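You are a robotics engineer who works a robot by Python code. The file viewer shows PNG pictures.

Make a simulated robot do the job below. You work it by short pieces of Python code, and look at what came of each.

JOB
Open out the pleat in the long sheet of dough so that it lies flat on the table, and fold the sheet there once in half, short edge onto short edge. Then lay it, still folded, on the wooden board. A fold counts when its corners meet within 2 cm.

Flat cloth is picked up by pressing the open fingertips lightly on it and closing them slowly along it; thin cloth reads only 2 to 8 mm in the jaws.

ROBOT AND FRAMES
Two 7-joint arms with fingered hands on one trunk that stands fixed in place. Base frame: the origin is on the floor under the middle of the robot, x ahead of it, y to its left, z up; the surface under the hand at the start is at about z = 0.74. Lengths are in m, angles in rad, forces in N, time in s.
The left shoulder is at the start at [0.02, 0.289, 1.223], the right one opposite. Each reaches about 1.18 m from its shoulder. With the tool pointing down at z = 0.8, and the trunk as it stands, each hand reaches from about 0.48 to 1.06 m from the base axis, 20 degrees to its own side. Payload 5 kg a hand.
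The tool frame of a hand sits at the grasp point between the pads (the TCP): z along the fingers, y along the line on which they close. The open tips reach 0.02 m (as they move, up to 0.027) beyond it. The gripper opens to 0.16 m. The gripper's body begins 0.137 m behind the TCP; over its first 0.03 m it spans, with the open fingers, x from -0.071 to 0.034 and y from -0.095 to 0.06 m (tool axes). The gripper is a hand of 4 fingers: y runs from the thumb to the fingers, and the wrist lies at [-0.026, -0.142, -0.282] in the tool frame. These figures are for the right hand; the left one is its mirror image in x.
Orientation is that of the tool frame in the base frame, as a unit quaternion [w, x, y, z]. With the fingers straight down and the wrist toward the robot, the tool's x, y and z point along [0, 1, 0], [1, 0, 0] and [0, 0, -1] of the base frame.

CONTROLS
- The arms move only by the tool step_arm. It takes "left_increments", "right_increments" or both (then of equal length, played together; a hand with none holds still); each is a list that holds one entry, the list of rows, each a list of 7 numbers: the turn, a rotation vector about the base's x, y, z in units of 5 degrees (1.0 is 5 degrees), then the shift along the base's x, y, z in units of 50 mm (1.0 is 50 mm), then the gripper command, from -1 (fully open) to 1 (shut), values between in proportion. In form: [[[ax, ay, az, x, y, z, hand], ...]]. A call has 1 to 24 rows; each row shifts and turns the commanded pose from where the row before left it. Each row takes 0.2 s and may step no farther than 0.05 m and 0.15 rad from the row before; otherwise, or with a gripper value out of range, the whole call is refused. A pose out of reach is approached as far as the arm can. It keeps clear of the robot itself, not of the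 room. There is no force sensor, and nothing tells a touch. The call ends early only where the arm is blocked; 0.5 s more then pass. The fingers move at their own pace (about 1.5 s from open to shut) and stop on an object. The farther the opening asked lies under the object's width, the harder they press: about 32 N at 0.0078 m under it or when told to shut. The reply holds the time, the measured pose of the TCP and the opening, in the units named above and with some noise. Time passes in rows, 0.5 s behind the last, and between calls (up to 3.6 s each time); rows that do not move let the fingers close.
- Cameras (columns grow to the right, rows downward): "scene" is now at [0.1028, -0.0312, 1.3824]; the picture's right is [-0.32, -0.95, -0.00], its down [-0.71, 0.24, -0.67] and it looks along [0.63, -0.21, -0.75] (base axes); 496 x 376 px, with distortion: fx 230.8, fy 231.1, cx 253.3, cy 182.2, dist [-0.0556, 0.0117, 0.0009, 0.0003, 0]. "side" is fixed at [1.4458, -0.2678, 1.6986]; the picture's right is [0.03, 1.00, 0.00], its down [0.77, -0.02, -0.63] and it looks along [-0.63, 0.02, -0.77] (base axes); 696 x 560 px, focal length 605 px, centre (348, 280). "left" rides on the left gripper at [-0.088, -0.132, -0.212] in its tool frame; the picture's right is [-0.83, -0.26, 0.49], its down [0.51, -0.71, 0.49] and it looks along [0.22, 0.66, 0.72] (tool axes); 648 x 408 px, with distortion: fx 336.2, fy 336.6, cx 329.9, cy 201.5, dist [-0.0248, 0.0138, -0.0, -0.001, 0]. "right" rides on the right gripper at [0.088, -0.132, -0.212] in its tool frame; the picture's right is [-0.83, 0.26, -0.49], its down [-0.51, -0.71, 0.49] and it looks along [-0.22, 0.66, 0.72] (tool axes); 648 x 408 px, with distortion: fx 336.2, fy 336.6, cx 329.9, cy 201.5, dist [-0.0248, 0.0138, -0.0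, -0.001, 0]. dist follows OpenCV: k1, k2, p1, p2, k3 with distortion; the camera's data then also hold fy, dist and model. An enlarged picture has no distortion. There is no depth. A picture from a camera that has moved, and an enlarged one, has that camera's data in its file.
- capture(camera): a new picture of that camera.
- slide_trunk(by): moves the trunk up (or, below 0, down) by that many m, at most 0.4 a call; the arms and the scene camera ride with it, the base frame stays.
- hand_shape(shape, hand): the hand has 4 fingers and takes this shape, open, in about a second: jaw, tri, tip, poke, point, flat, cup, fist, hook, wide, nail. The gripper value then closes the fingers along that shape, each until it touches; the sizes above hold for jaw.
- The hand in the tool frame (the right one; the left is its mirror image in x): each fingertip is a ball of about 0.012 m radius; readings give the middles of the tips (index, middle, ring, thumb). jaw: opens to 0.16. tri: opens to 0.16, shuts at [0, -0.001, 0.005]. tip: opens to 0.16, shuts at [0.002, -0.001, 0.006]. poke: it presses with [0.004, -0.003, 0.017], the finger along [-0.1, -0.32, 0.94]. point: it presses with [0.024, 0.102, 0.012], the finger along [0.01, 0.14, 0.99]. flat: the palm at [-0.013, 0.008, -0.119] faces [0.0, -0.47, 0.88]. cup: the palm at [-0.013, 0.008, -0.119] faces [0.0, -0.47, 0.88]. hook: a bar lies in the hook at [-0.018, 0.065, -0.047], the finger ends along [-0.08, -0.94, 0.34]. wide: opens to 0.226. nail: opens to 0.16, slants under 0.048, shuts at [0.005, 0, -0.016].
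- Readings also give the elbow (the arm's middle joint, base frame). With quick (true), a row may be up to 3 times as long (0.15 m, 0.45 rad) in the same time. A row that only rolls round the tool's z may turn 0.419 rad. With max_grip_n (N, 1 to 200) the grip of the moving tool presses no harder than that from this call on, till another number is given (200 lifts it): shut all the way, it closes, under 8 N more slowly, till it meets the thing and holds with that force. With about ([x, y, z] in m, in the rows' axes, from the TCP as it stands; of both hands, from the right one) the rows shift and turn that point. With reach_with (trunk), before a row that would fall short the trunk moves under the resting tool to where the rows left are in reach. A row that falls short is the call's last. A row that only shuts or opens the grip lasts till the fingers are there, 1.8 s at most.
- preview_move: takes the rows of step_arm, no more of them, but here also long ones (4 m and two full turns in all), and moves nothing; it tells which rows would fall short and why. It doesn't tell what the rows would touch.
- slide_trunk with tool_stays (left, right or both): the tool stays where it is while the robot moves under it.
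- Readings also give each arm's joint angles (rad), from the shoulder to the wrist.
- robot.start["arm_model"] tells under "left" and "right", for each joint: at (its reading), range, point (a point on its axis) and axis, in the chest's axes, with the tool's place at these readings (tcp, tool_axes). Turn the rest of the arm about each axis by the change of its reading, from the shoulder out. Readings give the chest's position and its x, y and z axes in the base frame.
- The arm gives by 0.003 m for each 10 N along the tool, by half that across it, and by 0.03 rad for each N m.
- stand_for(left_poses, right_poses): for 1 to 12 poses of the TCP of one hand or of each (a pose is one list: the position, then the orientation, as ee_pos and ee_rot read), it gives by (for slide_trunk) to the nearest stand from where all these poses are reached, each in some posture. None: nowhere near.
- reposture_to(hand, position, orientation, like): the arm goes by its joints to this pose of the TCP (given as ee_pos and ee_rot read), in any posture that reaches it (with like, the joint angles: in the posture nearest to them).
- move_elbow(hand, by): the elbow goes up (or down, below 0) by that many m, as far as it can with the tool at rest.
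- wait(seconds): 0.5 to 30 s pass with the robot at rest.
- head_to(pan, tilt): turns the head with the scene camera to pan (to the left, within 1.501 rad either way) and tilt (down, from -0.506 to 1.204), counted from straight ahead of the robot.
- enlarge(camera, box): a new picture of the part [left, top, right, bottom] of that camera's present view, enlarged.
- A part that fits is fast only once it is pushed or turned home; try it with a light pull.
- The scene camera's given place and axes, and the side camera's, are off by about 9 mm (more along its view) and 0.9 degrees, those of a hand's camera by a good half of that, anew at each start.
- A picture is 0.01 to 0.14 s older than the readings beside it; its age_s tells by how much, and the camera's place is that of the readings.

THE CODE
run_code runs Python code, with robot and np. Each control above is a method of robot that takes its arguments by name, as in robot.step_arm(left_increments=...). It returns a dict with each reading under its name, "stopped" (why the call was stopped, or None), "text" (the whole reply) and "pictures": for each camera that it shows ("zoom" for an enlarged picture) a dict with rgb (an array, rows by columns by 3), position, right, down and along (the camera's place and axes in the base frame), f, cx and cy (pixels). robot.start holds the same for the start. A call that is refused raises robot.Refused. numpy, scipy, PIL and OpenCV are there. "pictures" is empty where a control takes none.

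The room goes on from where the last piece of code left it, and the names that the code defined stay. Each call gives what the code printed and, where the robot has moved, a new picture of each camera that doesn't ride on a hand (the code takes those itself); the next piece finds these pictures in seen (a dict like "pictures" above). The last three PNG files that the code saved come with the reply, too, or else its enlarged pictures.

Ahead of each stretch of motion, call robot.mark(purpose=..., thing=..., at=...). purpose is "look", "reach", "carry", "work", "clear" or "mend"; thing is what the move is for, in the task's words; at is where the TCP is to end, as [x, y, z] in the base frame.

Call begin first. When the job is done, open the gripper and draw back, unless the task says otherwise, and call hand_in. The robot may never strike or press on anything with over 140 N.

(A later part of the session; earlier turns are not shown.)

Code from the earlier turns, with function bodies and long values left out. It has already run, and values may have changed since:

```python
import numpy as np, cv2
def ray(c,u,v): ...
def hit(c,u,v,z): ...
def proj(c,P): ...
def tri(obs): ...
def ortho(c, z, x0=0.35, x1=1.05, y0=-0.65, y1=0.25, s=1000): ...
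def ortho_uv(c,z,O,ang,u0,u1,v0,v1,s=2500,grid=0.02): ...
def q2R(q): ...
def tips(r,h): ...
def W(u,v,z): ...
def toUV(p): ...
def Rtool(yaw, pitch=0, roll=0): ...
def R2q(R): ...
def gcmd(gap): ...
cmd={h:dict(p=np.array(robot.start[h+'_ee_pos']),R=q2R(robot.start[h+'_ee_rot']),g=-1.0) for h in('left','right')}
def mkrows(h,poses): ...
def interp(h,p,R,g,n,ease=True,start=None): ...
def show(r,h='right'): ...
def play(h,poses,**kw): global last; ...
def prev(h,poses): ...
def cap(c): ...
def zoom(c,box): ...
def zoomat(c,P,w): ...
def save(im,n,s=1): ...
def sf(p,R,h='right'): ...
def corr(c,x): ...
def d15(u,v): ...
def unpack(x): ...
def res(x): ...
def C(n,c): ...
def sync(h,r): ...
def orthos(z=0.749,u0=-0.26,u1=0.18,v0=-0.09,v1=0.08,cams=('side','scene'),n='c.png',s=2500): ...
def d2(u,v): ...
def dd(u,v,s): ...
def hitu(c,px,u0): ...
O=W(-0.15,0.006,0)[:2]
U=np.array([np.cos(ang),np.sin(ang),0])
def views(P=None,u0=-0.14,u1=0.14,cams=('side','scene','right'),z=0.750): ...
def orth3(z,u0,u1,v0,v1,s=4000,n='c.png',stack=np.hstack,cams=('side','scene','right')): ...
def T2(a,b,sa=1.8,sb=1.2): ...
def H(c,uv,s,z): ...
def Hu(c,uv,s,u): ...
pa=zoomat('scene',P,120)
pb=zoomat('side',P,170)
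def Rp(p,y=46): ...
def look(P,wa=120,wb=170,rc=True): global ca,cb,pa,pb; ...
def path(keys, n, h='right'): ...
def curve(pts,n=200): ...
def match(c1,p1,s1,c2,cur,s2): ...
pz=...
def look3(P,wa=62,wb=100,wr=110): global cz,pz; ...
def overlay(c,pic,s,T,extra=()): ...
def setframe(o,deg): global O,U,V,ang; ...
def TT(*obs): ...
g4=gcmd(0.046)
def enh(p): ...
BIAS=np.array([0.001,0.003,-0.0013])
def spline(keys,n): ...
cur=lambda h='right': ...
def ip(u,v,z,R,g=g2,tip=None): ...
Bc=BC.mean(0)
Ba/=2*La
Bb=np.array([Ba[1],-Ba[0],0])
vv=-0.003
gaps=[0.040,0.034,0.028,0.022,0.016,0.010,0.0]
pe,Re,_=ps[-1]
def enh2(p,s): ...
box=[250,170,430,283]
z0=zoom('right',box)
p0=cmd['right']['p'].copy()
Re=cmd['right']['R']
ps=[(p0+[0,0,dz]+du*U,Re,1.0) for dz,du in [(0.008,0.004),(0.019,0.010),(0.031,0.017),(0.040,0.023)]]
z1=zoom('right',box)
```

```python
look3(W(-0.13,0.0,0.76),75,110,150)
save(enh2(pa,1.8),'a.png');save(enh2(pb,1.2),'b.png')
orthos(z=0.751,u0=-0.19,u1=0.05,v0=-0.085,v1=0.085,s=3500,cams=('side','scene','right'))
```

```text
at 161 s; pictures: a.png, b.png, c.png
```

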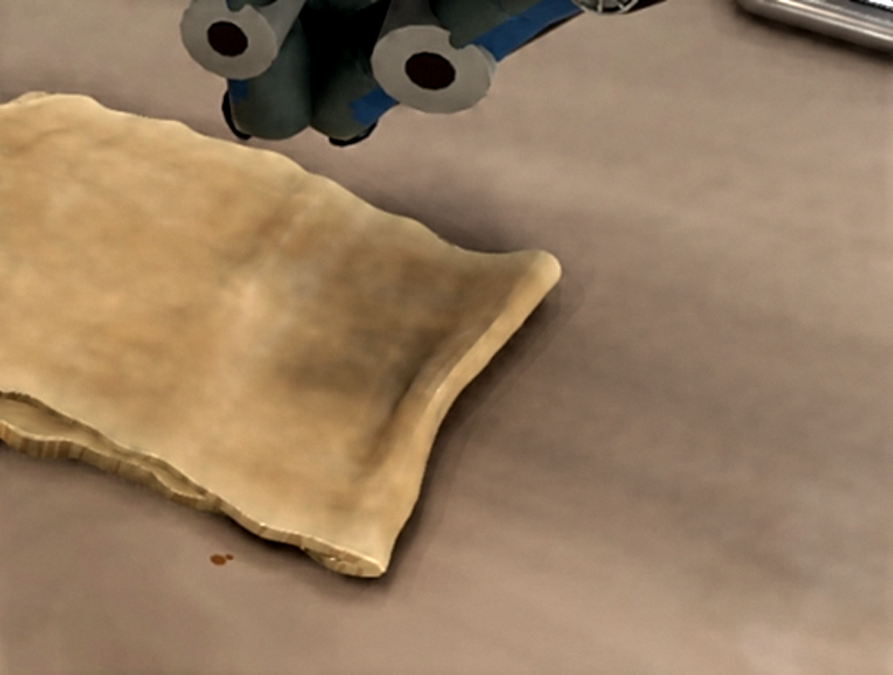

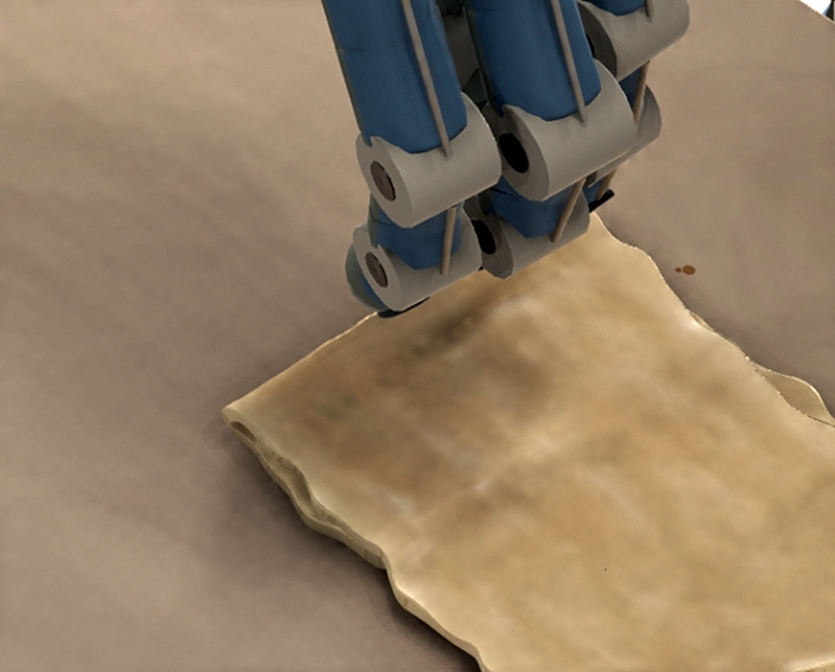

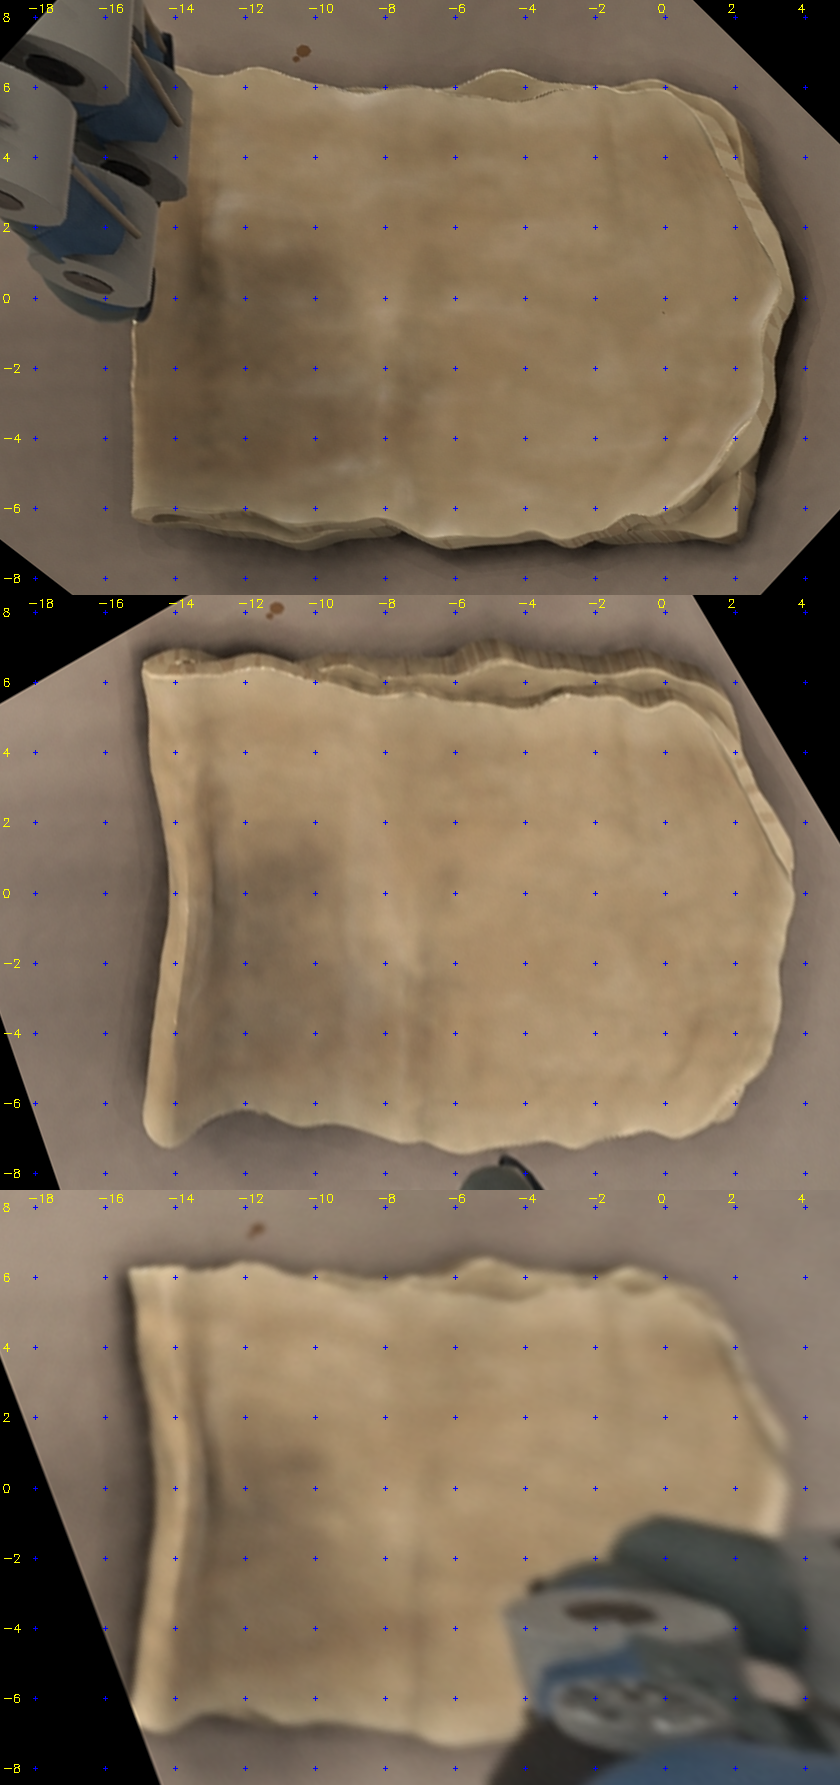

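```python
def ft(uf,zf,ut,zt,v=0.0,press=0.0,yaw=42,shut=False,zoff=0.0):
    # pose from the wanted index (uf,zf) and thumb (ut,zt) tip readings
    d=np.hypot(uf-ut,zf-zt);p=np.arctan2(zf-zt,uf-ut)+0.0015/d;R=Rp(p,yaw)
    tip=np.array([0,d/2,0.006])
    return (W(uf-BIAS[0],v-BIAS[1],zf-press-BIAS[2]+zoff)-R@tip,R,1.0 if shut else gcmd(max(d-0.025,0.0)))
uf=-0.106;zf=0.760;v0=-0.0005
A=ft(uf,zf,-0.166,0.7578,v0)
ps=spline([cur(),(A[0]+[0,0,0.04]+0.008*U,Rp(0.12,42),A[2]),(A[0]+[0,0,0.008],A[1],A[2])],6)
ps+=[(A[0]+[0,0,0.002],A[1],A[2]),ft(uf,zf,-0.166,0.7585,v0,0.0015),ft(uf,zf,-0.165,0.7588,v0,0.0022)]
robot.mark(purpose='mend',thing='fold of the dough sheet',at=list(ps[-1][0]))
r=play('right',ps,max_grip_n=22)
look3(W(-0.135,0.0,0.76),52,100,110)
```

```text
t 162.7 stopped None pos uvz [-0.1361 -0.0007  0.7633] err [-0.0016  0.0029 -0.0004] rot err [ 0.0024 -0.0049  0.0053] gap 0.0351
 tips tool [[0.0102, 0.0291, 0.0055], [-0.0194, 0.0284, 0.0055], [-0.0485, 0.0297, 0.0011], [-0.0001, -0.0309, 0.0046]]
 tips uvz [[-0.1069, 0.01, 0.7593], [-0.1071, -0.0196, 0.7593], [-0.1055, -0.0486, 0.7638], [-0.1667, -0.0013, 0.7571]]
at 163 s; pictures: scene, side, a.png, b.png, c.png
```

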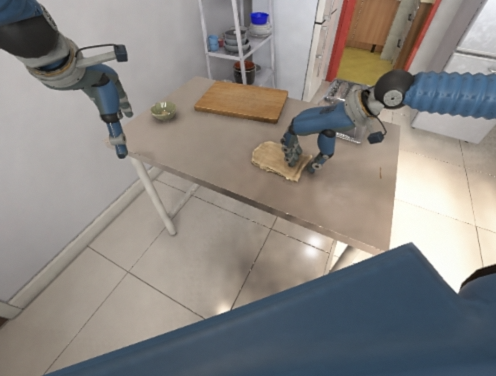

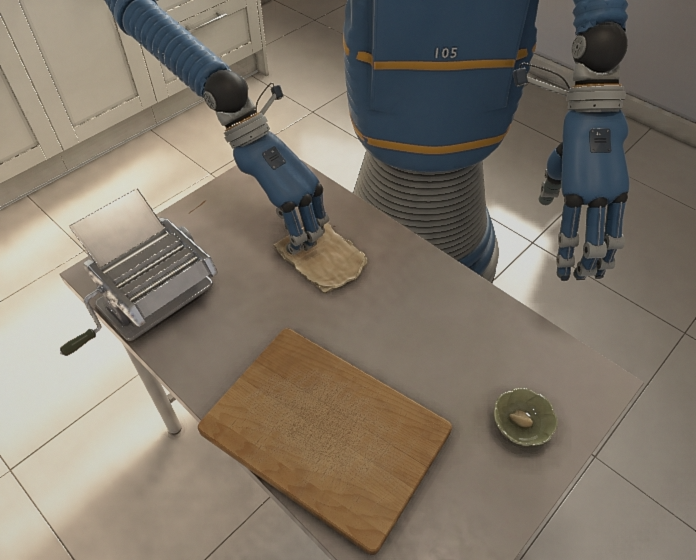

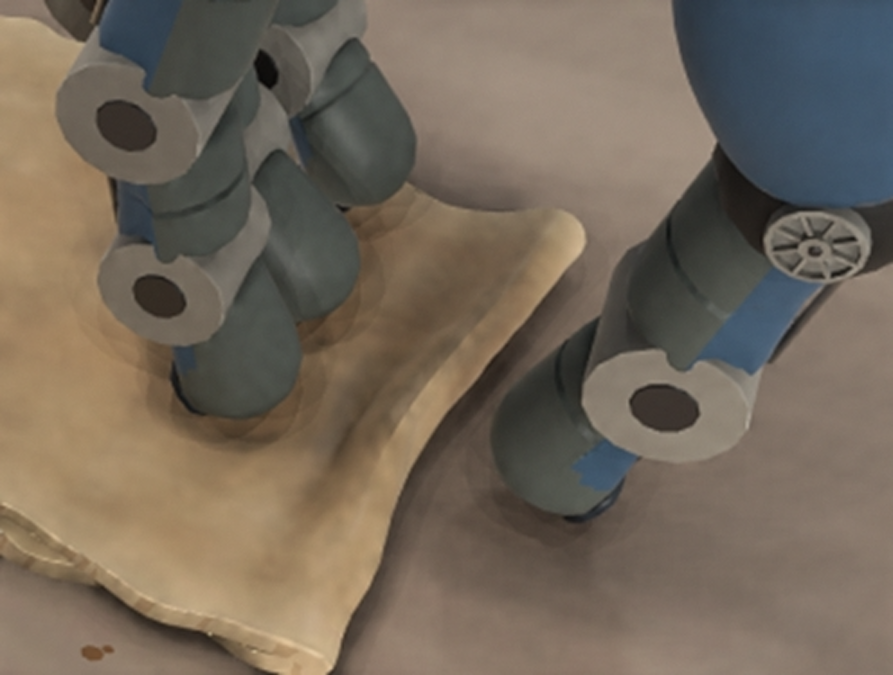

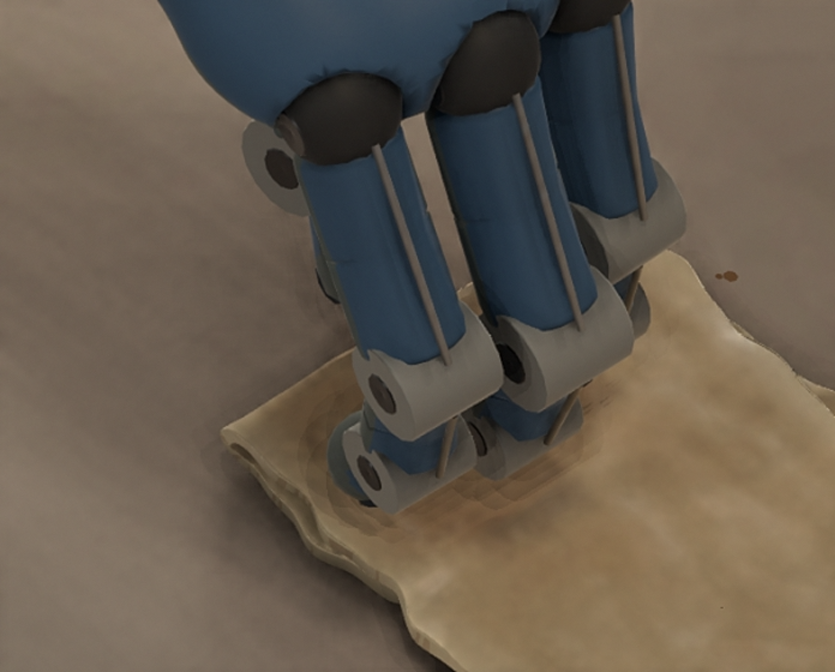

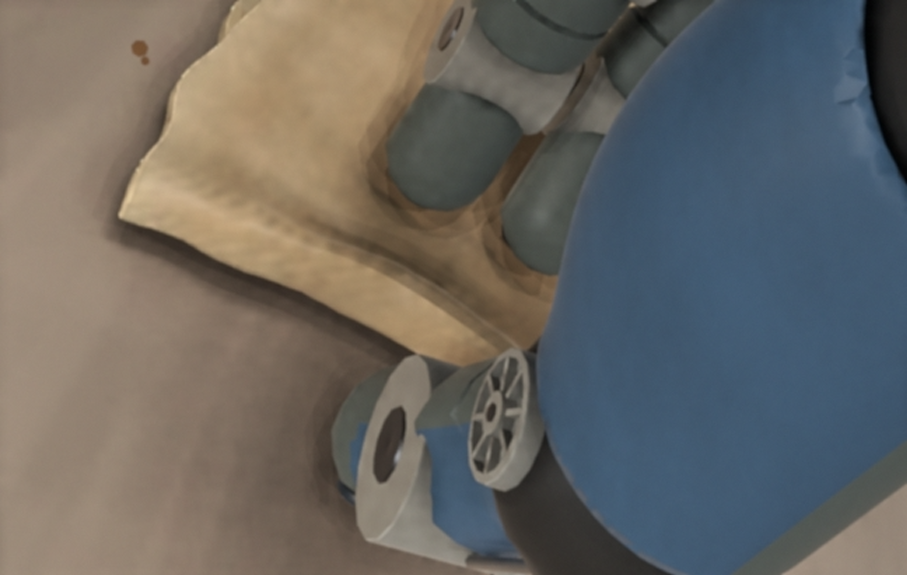

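```python
pr_=0.0034
steps=[(-0.161,0.7598),(-0.157,0.7600),(-0.154,0.7615),(-0.151,0.7640),(-0.148,0.7665),(-0.145,0.7690),(-0.1425,0.7705),(-0.141,0.7712)]
ps=[ft(uf,zf,ut,zt,v0,pr_) for ut,zt in steps]
print([round(float(np.arcsin(p[1][2,1])),3) for p in ps],[round((1-p[2])*0.08,4) for p in ps])
r=play('right',ps,max_grip_n=22)
look3(W(-0.130,0.0,0.765),52,100,110)
```

```text
[0.031, 0.029, -0.0, -0.055, -0.118, -0.189, -0.241, -0.269] [0.03, 0.026, 0.023, 0.0202, 0.0175, 0.015, 0.013, 0.0117]
t 164.9 stopped None pos uvz [-0.1227 -0.0021  0.7685] err [-0.0007  0.0014 -0.0001] rot err [0.002  0.0011 0.0068] gap 0.0113
 tips tool [[0.0105, 0.014, 0.0047], [-0.0187, 0.0162, 0.0039], [-0.0487, 0.0152, 0.0009], [0.0011, -0.0098, 0.0017]]
 tips uvz [[-0.1107, 0.0086, 0.7603], [-0.1078, -0.0205, 0.7604], [-0.1074, -0.0506, 0.7635], [-0.1326, -0.0012, 0.7695]]
at 165 s; pictures: scene, side, a.png, b.png, c.png
```

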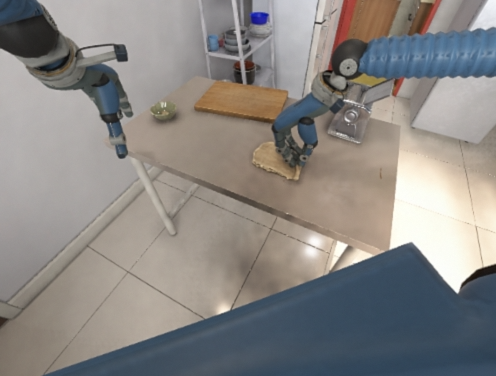

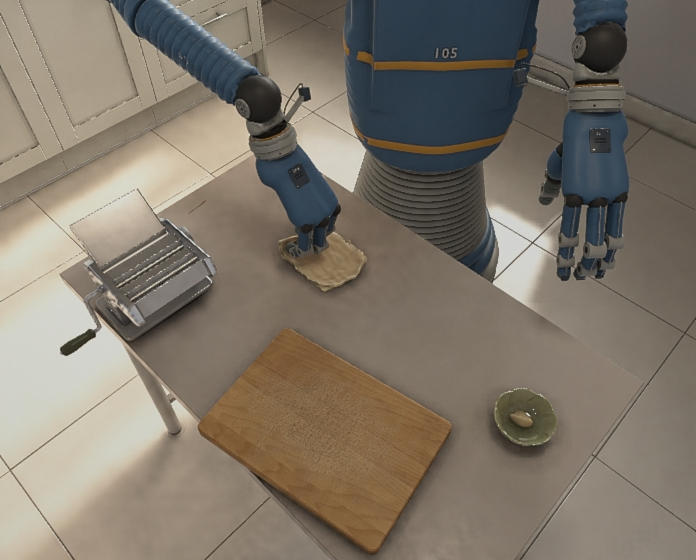

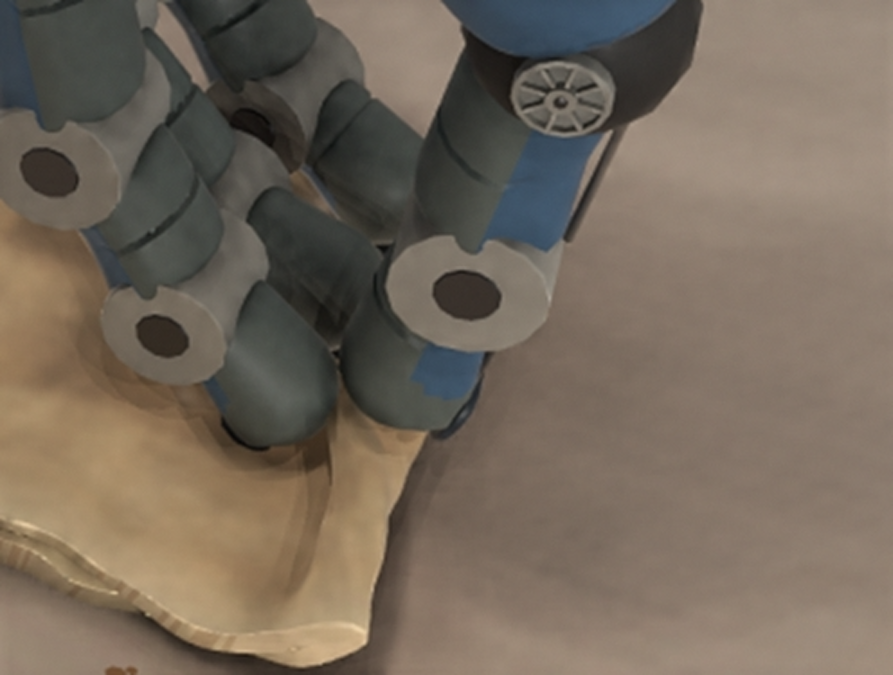

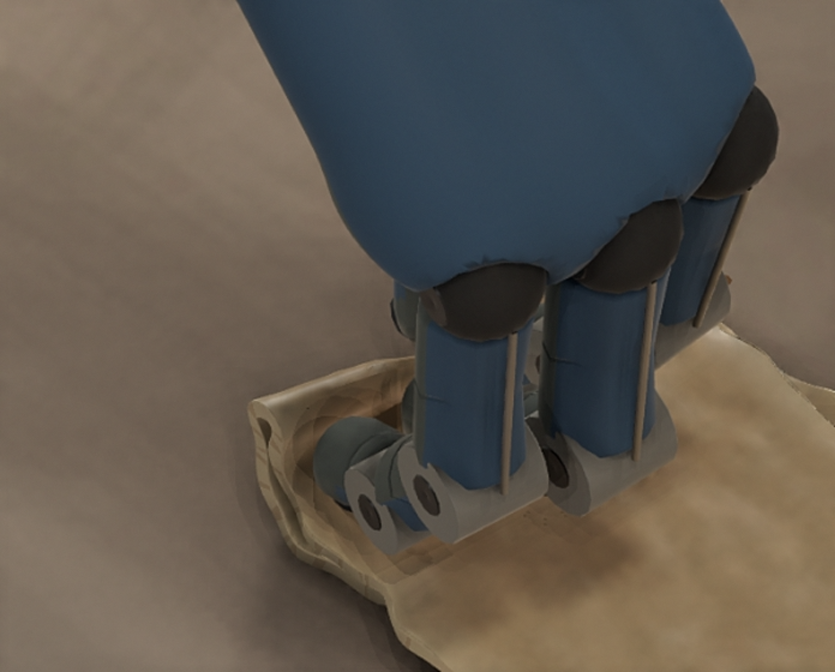

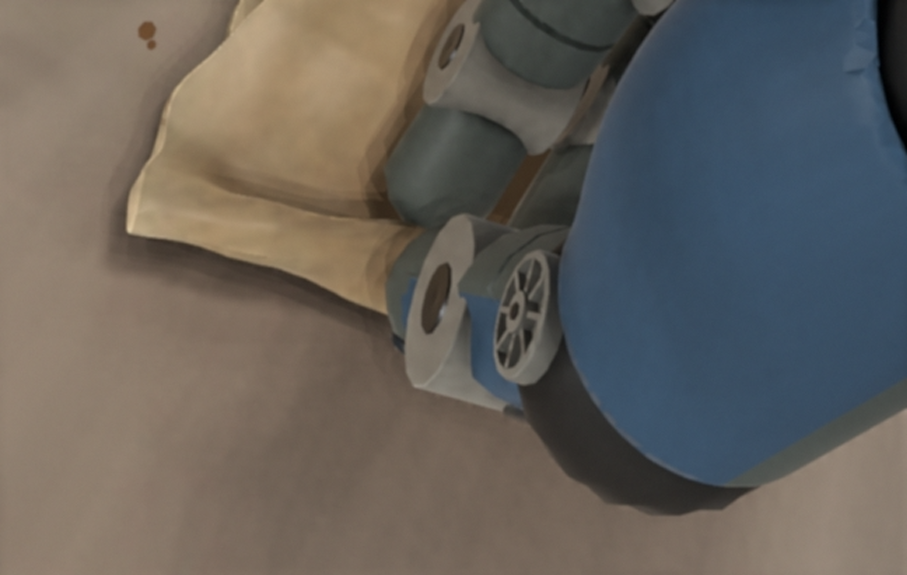

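```python
steps=[(-0.148,0.7715),(-0.154,0.7700),(-0.157,0.7670),(-0.158,0.7635),(-0.158,0.7605),(-0.157,0.7592)]
ps=[ft(uf,zf,ut,zt,v0,0.003) for ut,zt in steps]
r=play('right',ps,max_grip_n=22)
look3(W(-0.130,0.0,0.765),52,100,110)
```

```text
t 166.7 stopped None pos uvz [-0.1319 -0.0006  0.7635] err [-0.0015  0.003   0.0004] rot err [ 0.0009 -0.0046  0.008 ] gap 0.0256
 tips tool [[0.0103, 0.0265, 0.0068], [-0.0201, 0.0256, 0.0072], [-0.0487, 0.0268, -0.0002], [-0.0006, -0.0265, 0.0048]]
 tips uvz [[-0.1053, 0.0102, 0.758], [-0.1056, -0.0202, 0.7576], [-0.1041, -0.0488, 0.7651], [-0.1581, -0.0018, 0.7574]]
at 167 s; pictures: scene, side, a.png, b.png, c.png
```

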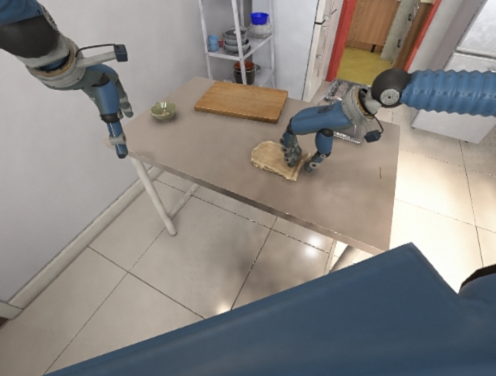

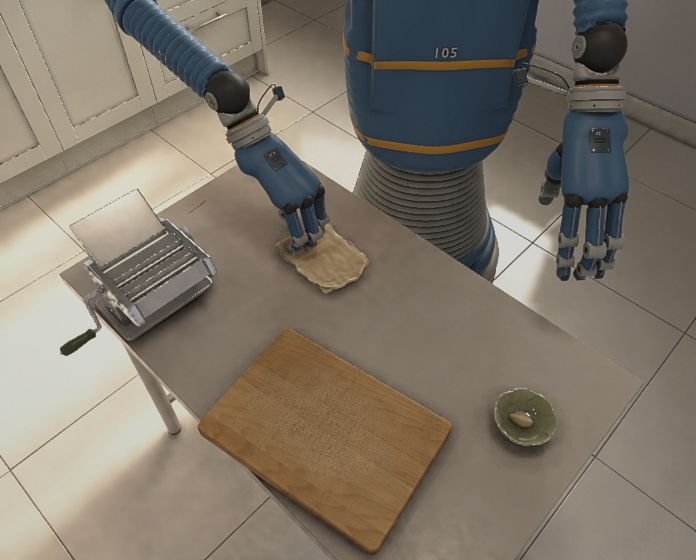

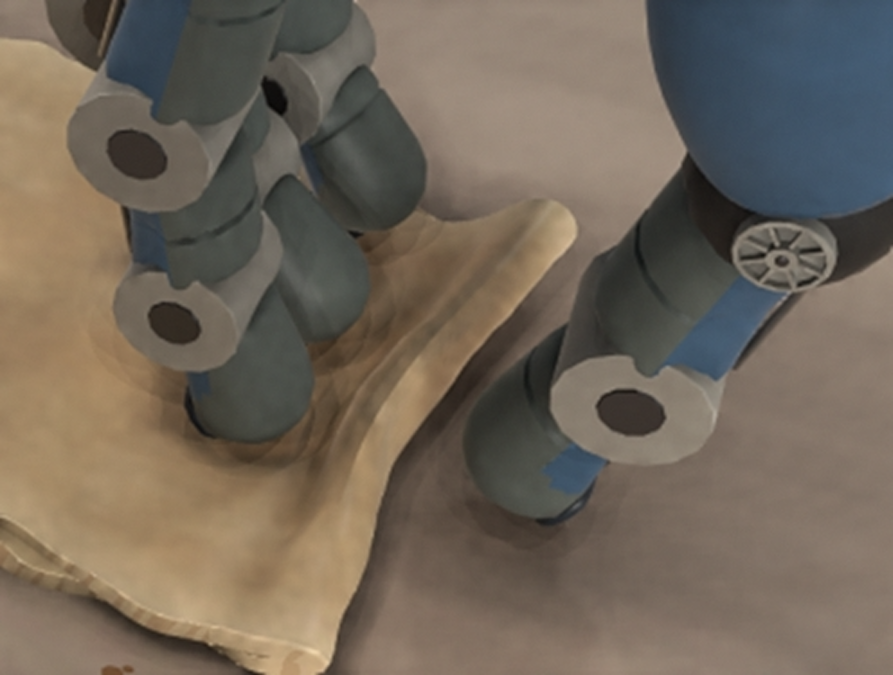

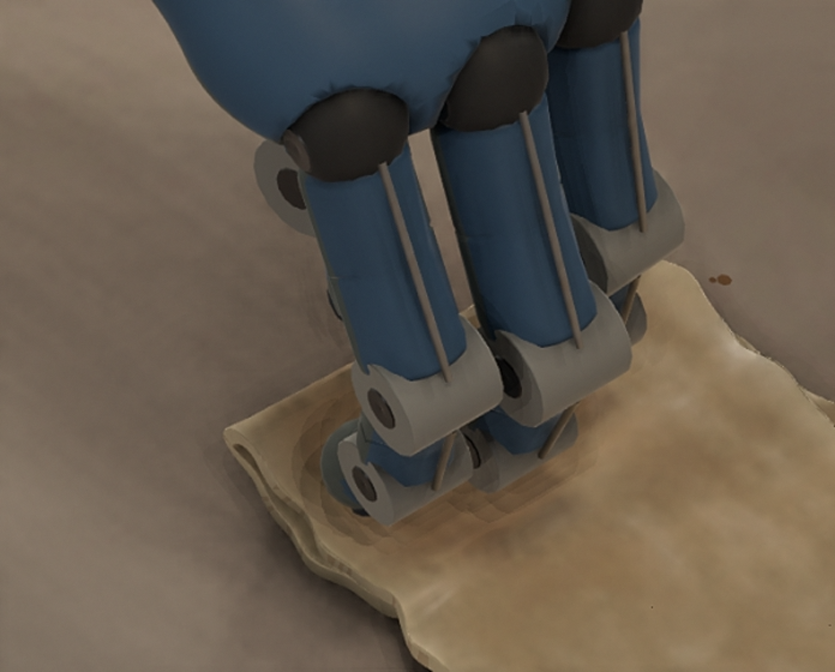

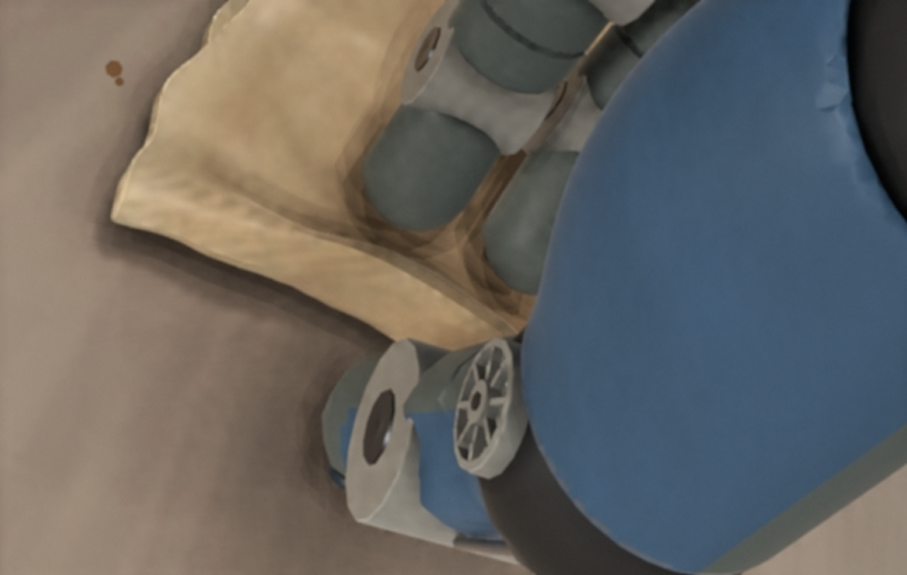

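```python
uf2=-0.065
ps=[ft(-0.106,0.762,-0.158,0.7615,v0),ft(-0.105,0.772,-0.158,0.772,v0),ft(-0.097,0.783,-0.152,0.784,v0),ft(-0.082,0.787,-0.139,0.788,v0),ft(-0.069,0.782,-0.128,0.783,v0),
    ft(uf2,0.773,-0.126,0.773,v0),ft(uf2,0.766,-0.130,0.7665,v0),ft(uf2,0.7615,-0.136,0.7625,v0),ft(uf2,0.760,-0.140,0.7605,v0,0.0015),ft(uf2,0.760,-0.141,0.760,v0,0.0036)]
robot.mark(purpose='mend',thing='fold of the dough sheet',at=list(ps[-1][0]))
r=play('right',ps,max_grip_n=25)
look3(W(-0.115,0.0,0.76),62,100,130)
```

```text
t 169.2 stopped None pos uvz [-0.1024 -0.0001  0.7649] err [-0.0013  0.004   0.002 ] rot err [-0.0017 -0.0037  0.0106] gap 0.0555
 tips tool [[0.0109, 0.0381, 0.0056], [-0.0185, 0.0374, 0.0051], [-0.0489, 0.0384, 0.0006], [0.0, -0.0401, 0.0034]]
 tips uvz [[-0.0645, 0.0116, 0.7601], [-0.0645, -0.0178, 0.7607], [-0.0629, -0.0481, 0.7653], [-0.1424, -0.0011, 0.7606]]
at 169 s; pictures: scene, side, a.png, b.png, c.png
```

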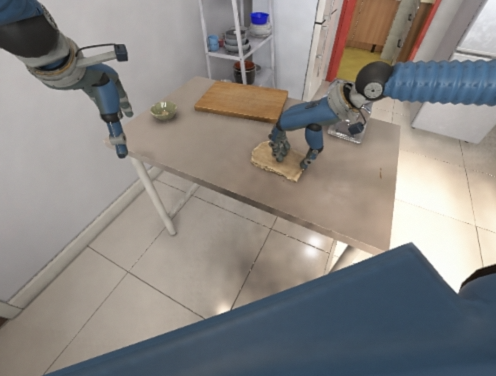

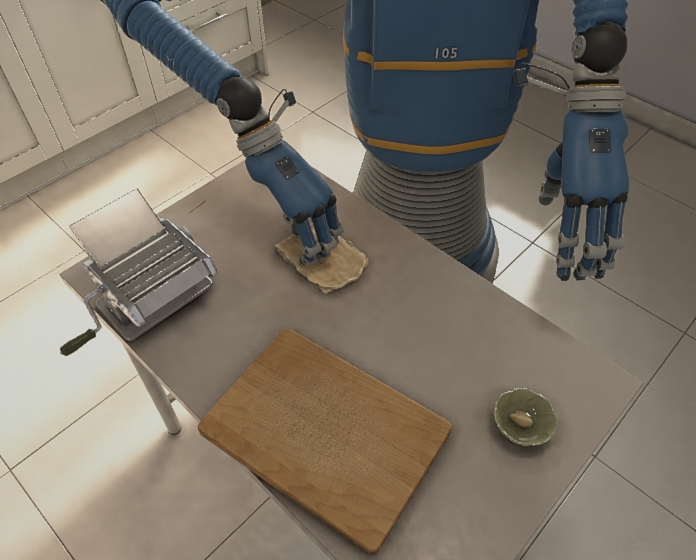

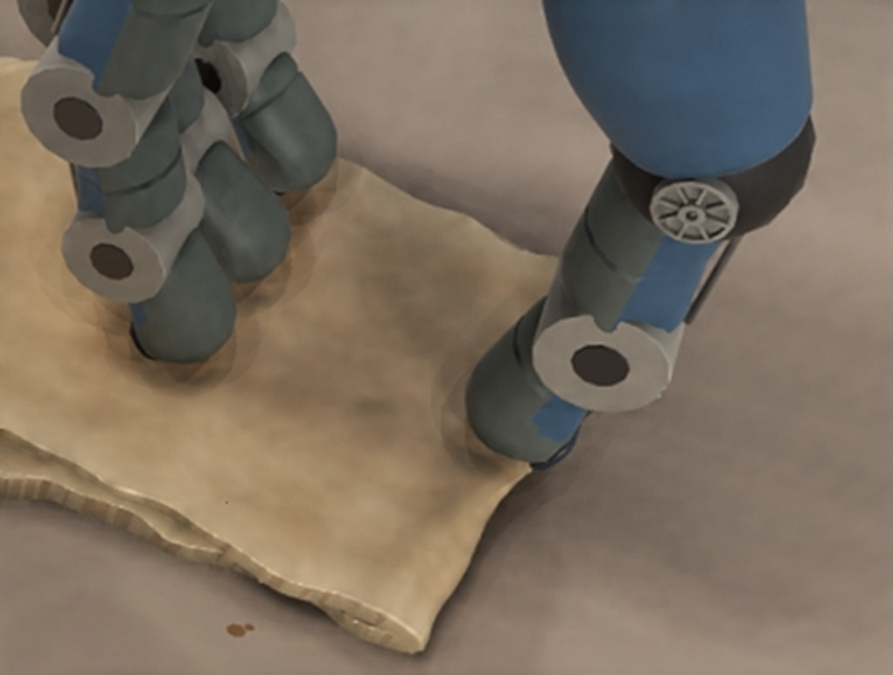

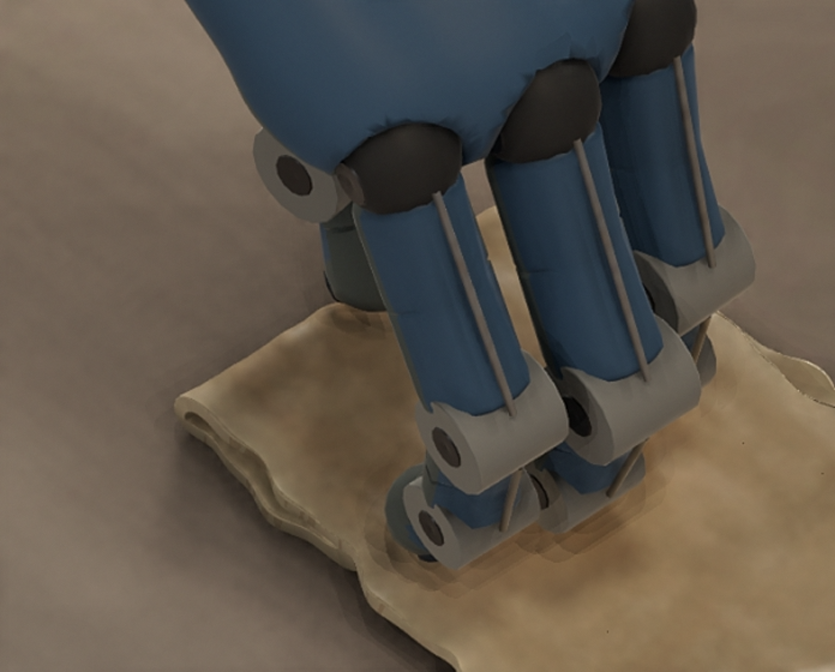

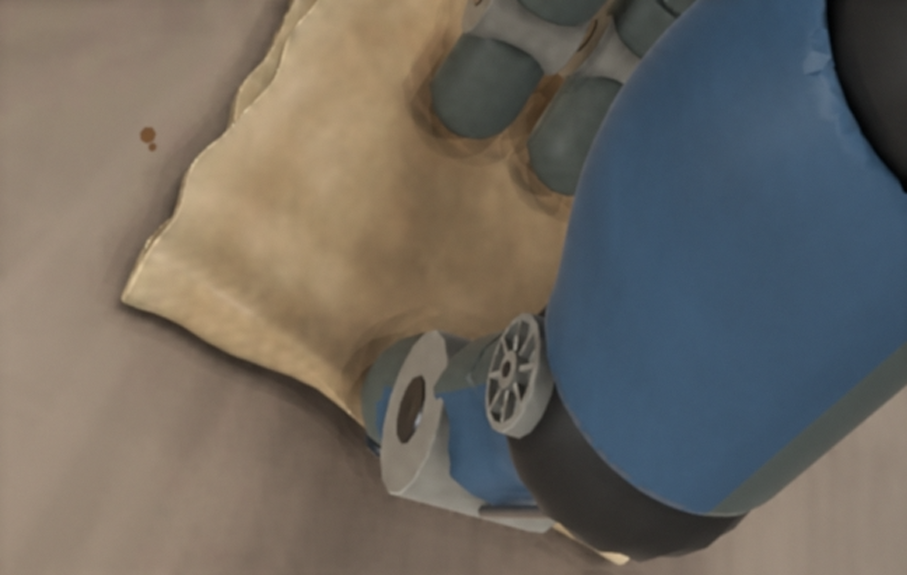

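```python
p0=cmd['right']['p'].copy();pit0=float(np.arcsin(cmd['right']['R'][2,1]));print(pit0)
gaps=[0.046,0.041,0.036,0.031,0.026,0.021,0.016,0.011,0.005,0.0]
ps=[]
for i,g in enumerate(gaps):
    t=min(1,(0.051-max(g,0.013))/0.038)
    ps.append((p0+[0,0,-0.0012*t],Rp(pit0+0.05*t,42),gcmd(g)))
ps+=[ps[-1]]
r=play('right',ps,max_grip_n=25)
look3(W(-0.10,0.0,0.765),62,100,130)
```

```text
0.01973684210526316
t 172.1 stopped None pos uvz [-0.1023 -0.0003  0.7645] err [-0.0011  0.004   0.0028] rot err [ 0.0051 -0.0087  0.0079] gap 0.0164
 tips tool [[0.0095, 0.0196, 0.0058], [-0.0189, 0.0188, 0.0047], [-0.049, 0.0156, 0.0006], [0.0016, -0.0113, 0.0016]]
 tips uvz [[-0.0825, 0.0096, 0.7603], [-0.0828, -0.0188, 0.7613], [-0.0857, -0.0489, 0.7652], [-0.1134, 0.0011, 0.762]]
at 172 s; pictures: scene, side, a.png, b.png, c.png
```

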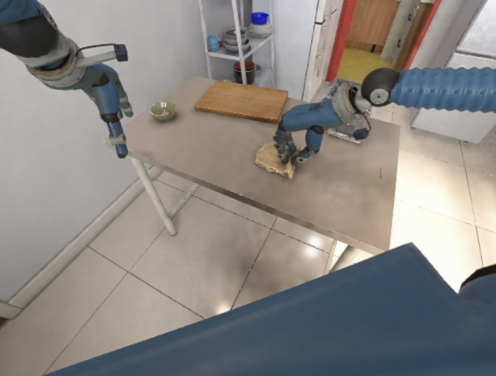

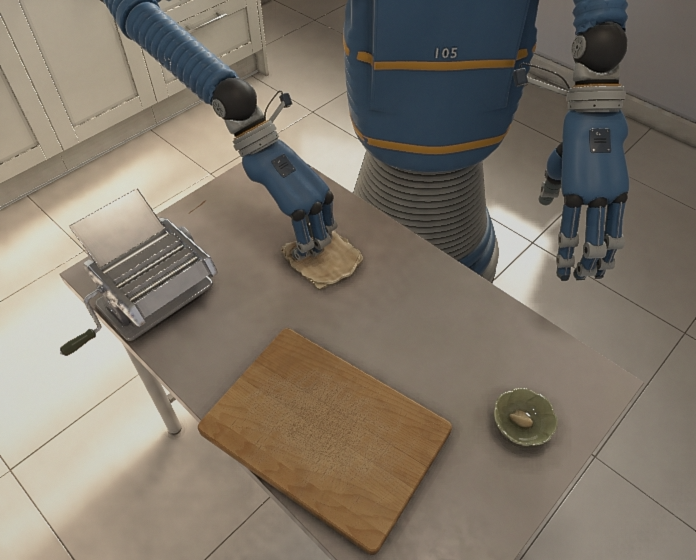

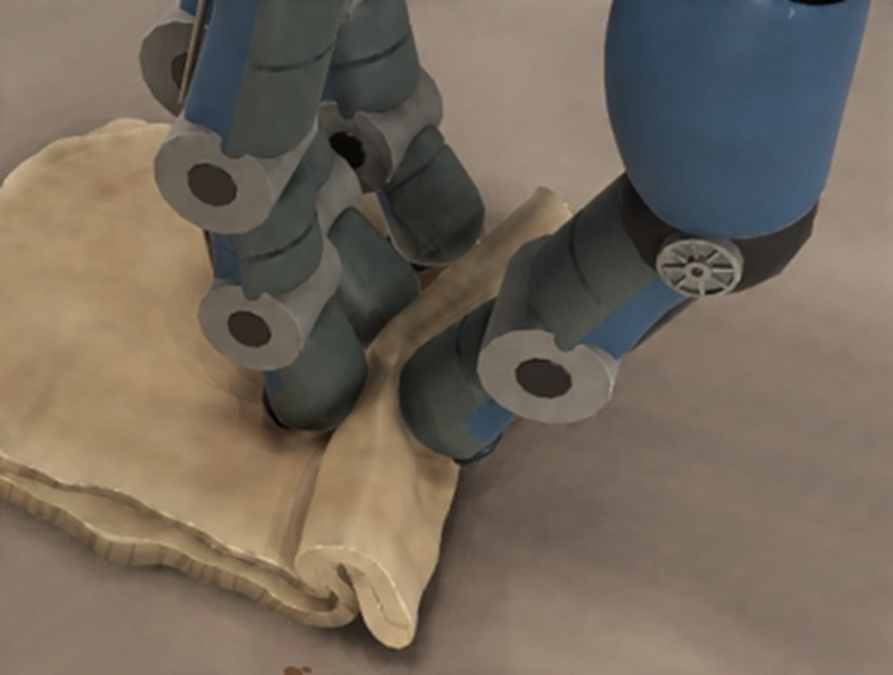

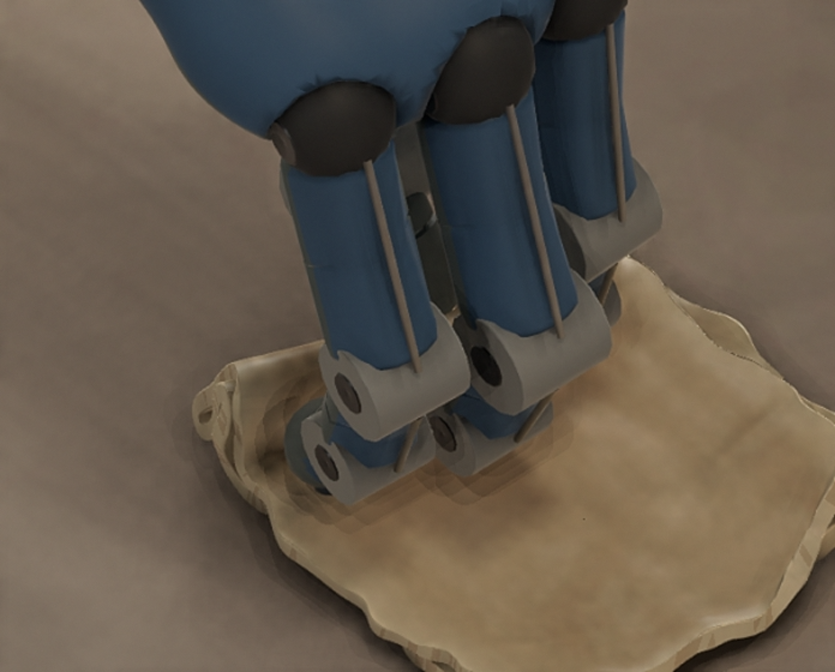

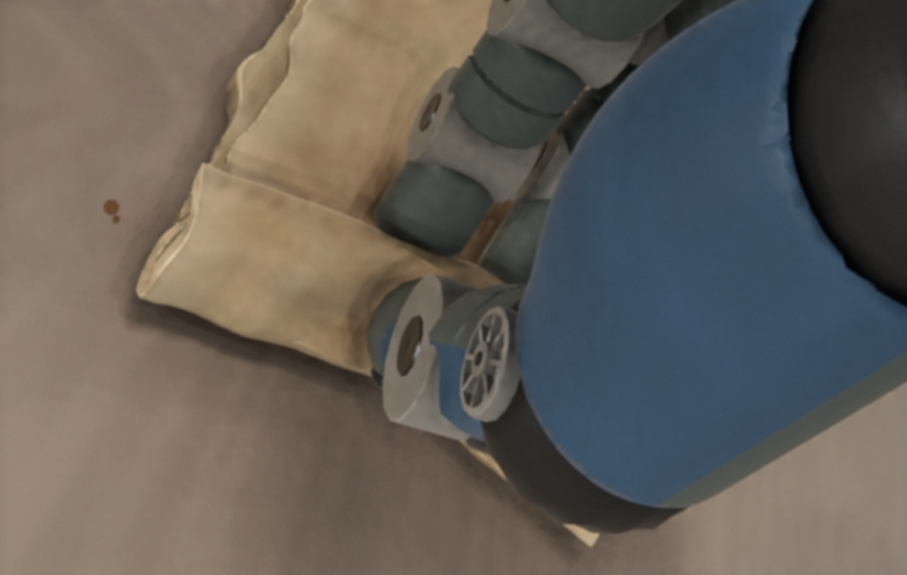

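```python
p0=cmd['right']['p'].copy();Re=cmd['right']['R'];pit1=float(np.arcsin(Re[2,1]))
ps=[(p0+[0,0,dz]+du*U,Rp(pit1+dp,42),1.0) for dz,du,dp in [(0.002,0,0),(0.0045,0,0),(0.009,0,0),(0.017,0,0),(0.028,0.002,0.01),(0.042,0.007,0.03),(0.058,0.016,0.06),(0.073,0.027,0.09),(0.084,0.036,0.11)]]
robot.mark(purpose='carry',thing='folded dough sheet',at=list(Bc-0.03*Ba-0.04*Bb+[0,0,0.02]))
r=play('right',ps)
look3(W(-0.04,0.0,0.79),90,140,170)
```

```text
t 174.4 stopped None pos uvz [-0.0658 -0.0005  0.8433] err [-0.0005  0.0041 -0.0024] rot err [-0.0029 -0.0006  0.009 ] gap 0.0087
 tips tool [[0.011, 0.0179, 0.0068], [-0.019, 0.0152, 0.0064], [-0.0487, 0.0105, 0.001], [0.0028, -0.0119, 0.0028]]
 tips uvz [[-0.0472, 0.0109, 0.8398], [-0.0493, -0.0192, 0.8397], [-0.0542, -0.049, 0.8443], [-0.077, 0.002, 0.8384]]
at 174 s; pictures: scene, side, a.png, b.png, c.png
```

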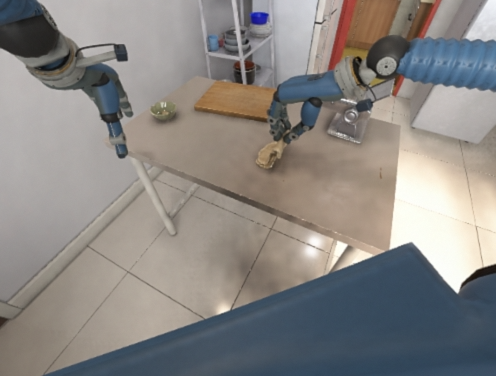

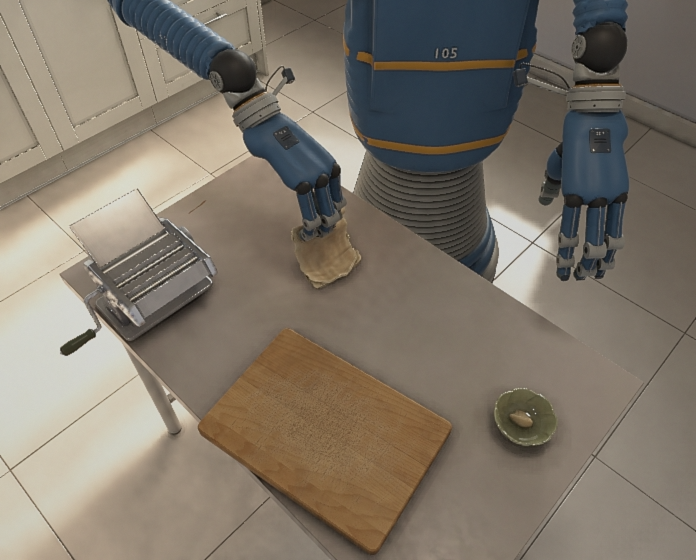

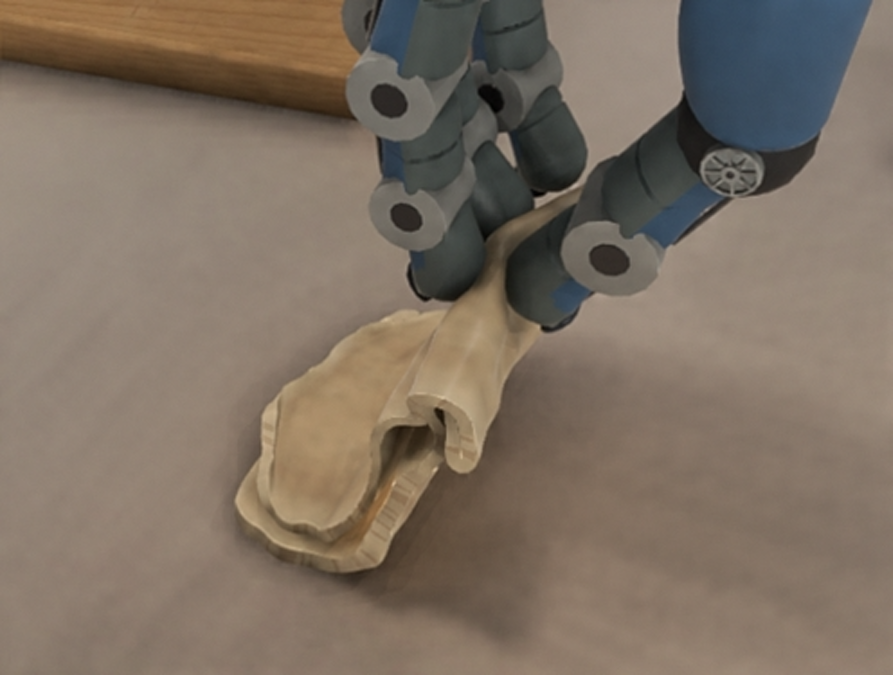

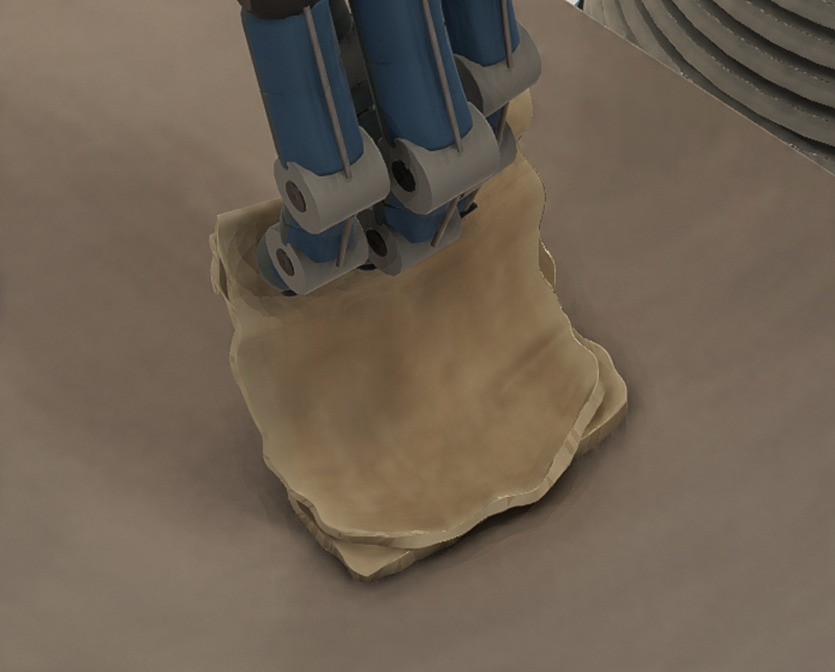

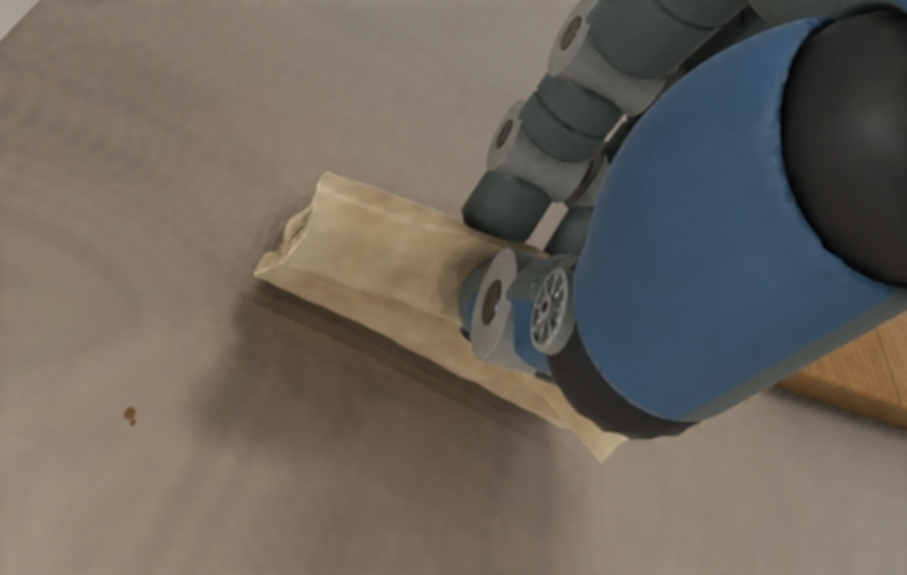

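```python
Wt=dict(O=O.copy(),deg=41.3)
k0=cur();k1=(W(-0.038,-0.004,0.888),Rp(0.2,41),1.0);k2=(W(0.005,-0.022,0.922),Rp(0.22,35),1.0)
c0=Bc-0.03*Ba;psi=float(np.degrees(np.arctan2(Bb[1],Bb[0])));print(psi)
setframe(c0,psi)   # board frame: u across the board, away from the robot; v along it
k3=(np.array([0.79,-0.305,0.932]),Rp(0.28,8),1.0);k4=(W(-0.02,-0.005,0.930),Rp(0.36,-24),1.0);k5=(W(0.072,0,0.915),Rp(0.40,psi),1.0)
ps=spline([k0,k1,k2,k3,k4,k5],24)
print([np.round(np.linalg.norm(b[0]-a[0]),3) for a,b in zip([k0]+ps,ps)])
r=prev('right',ps)
if 'every row is in reach' in r['text']:
    r=play('right',ps)
    look3(W(0.08,0.0,0.84),75,170,200)
```

```text
-35.63503152103624
[np.float64(0.012), np.float64(0.014), np.float64(0.016), np.float64(0.017), np.float64(0.021), np.float64(0.022), np.float64(0.02), np.float64(0.023), np.float64(0.026), np.float64(0.028), np.float64(0.028), np.float64(0.027), np.float64(0.027), np.float64(0.028), np.float64(0.027), np.float64(0.026), np.float64(0.024), np.float64(0.022), np.float64(0.019), np.float64(0.019), np.float64(0.018), np.float64(0.017), np.float64(0.015), np.float64(0.013)]
every row is in reach
right fingertips at the last pose, as now bent (base frame): [[1.061, -0.36, 0.914], [1.041, -0.383, 0.913], [1.019, -0.404, 0.917], [1.033, -0.351, 0.906]]
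t 180.2 stopped None pos uvz [0.0694 0.0033 0.9123] err [-0.0001  0.0042 -0.0027] rot err [-0.0036  0.0008  0.0042] gap 0.0052
 tips tool [[0.0112, 0.0153, 0.007], [-0.0186, 0.0167, 0.0065], [-0.0492, 0.0101, -0.0003], [-0.0025, -0.0114, 0.0034]]
 tips uvz [[0.0862, 0.0146, 0.9118], [0.0874, -0.0152, 0.9129], [0.0788, -0.0458, 0.9167], [0.0603, 0.0008, 0.9047]]
at 181 s; pictures: scene, side, a.png, b.png, c.png
```

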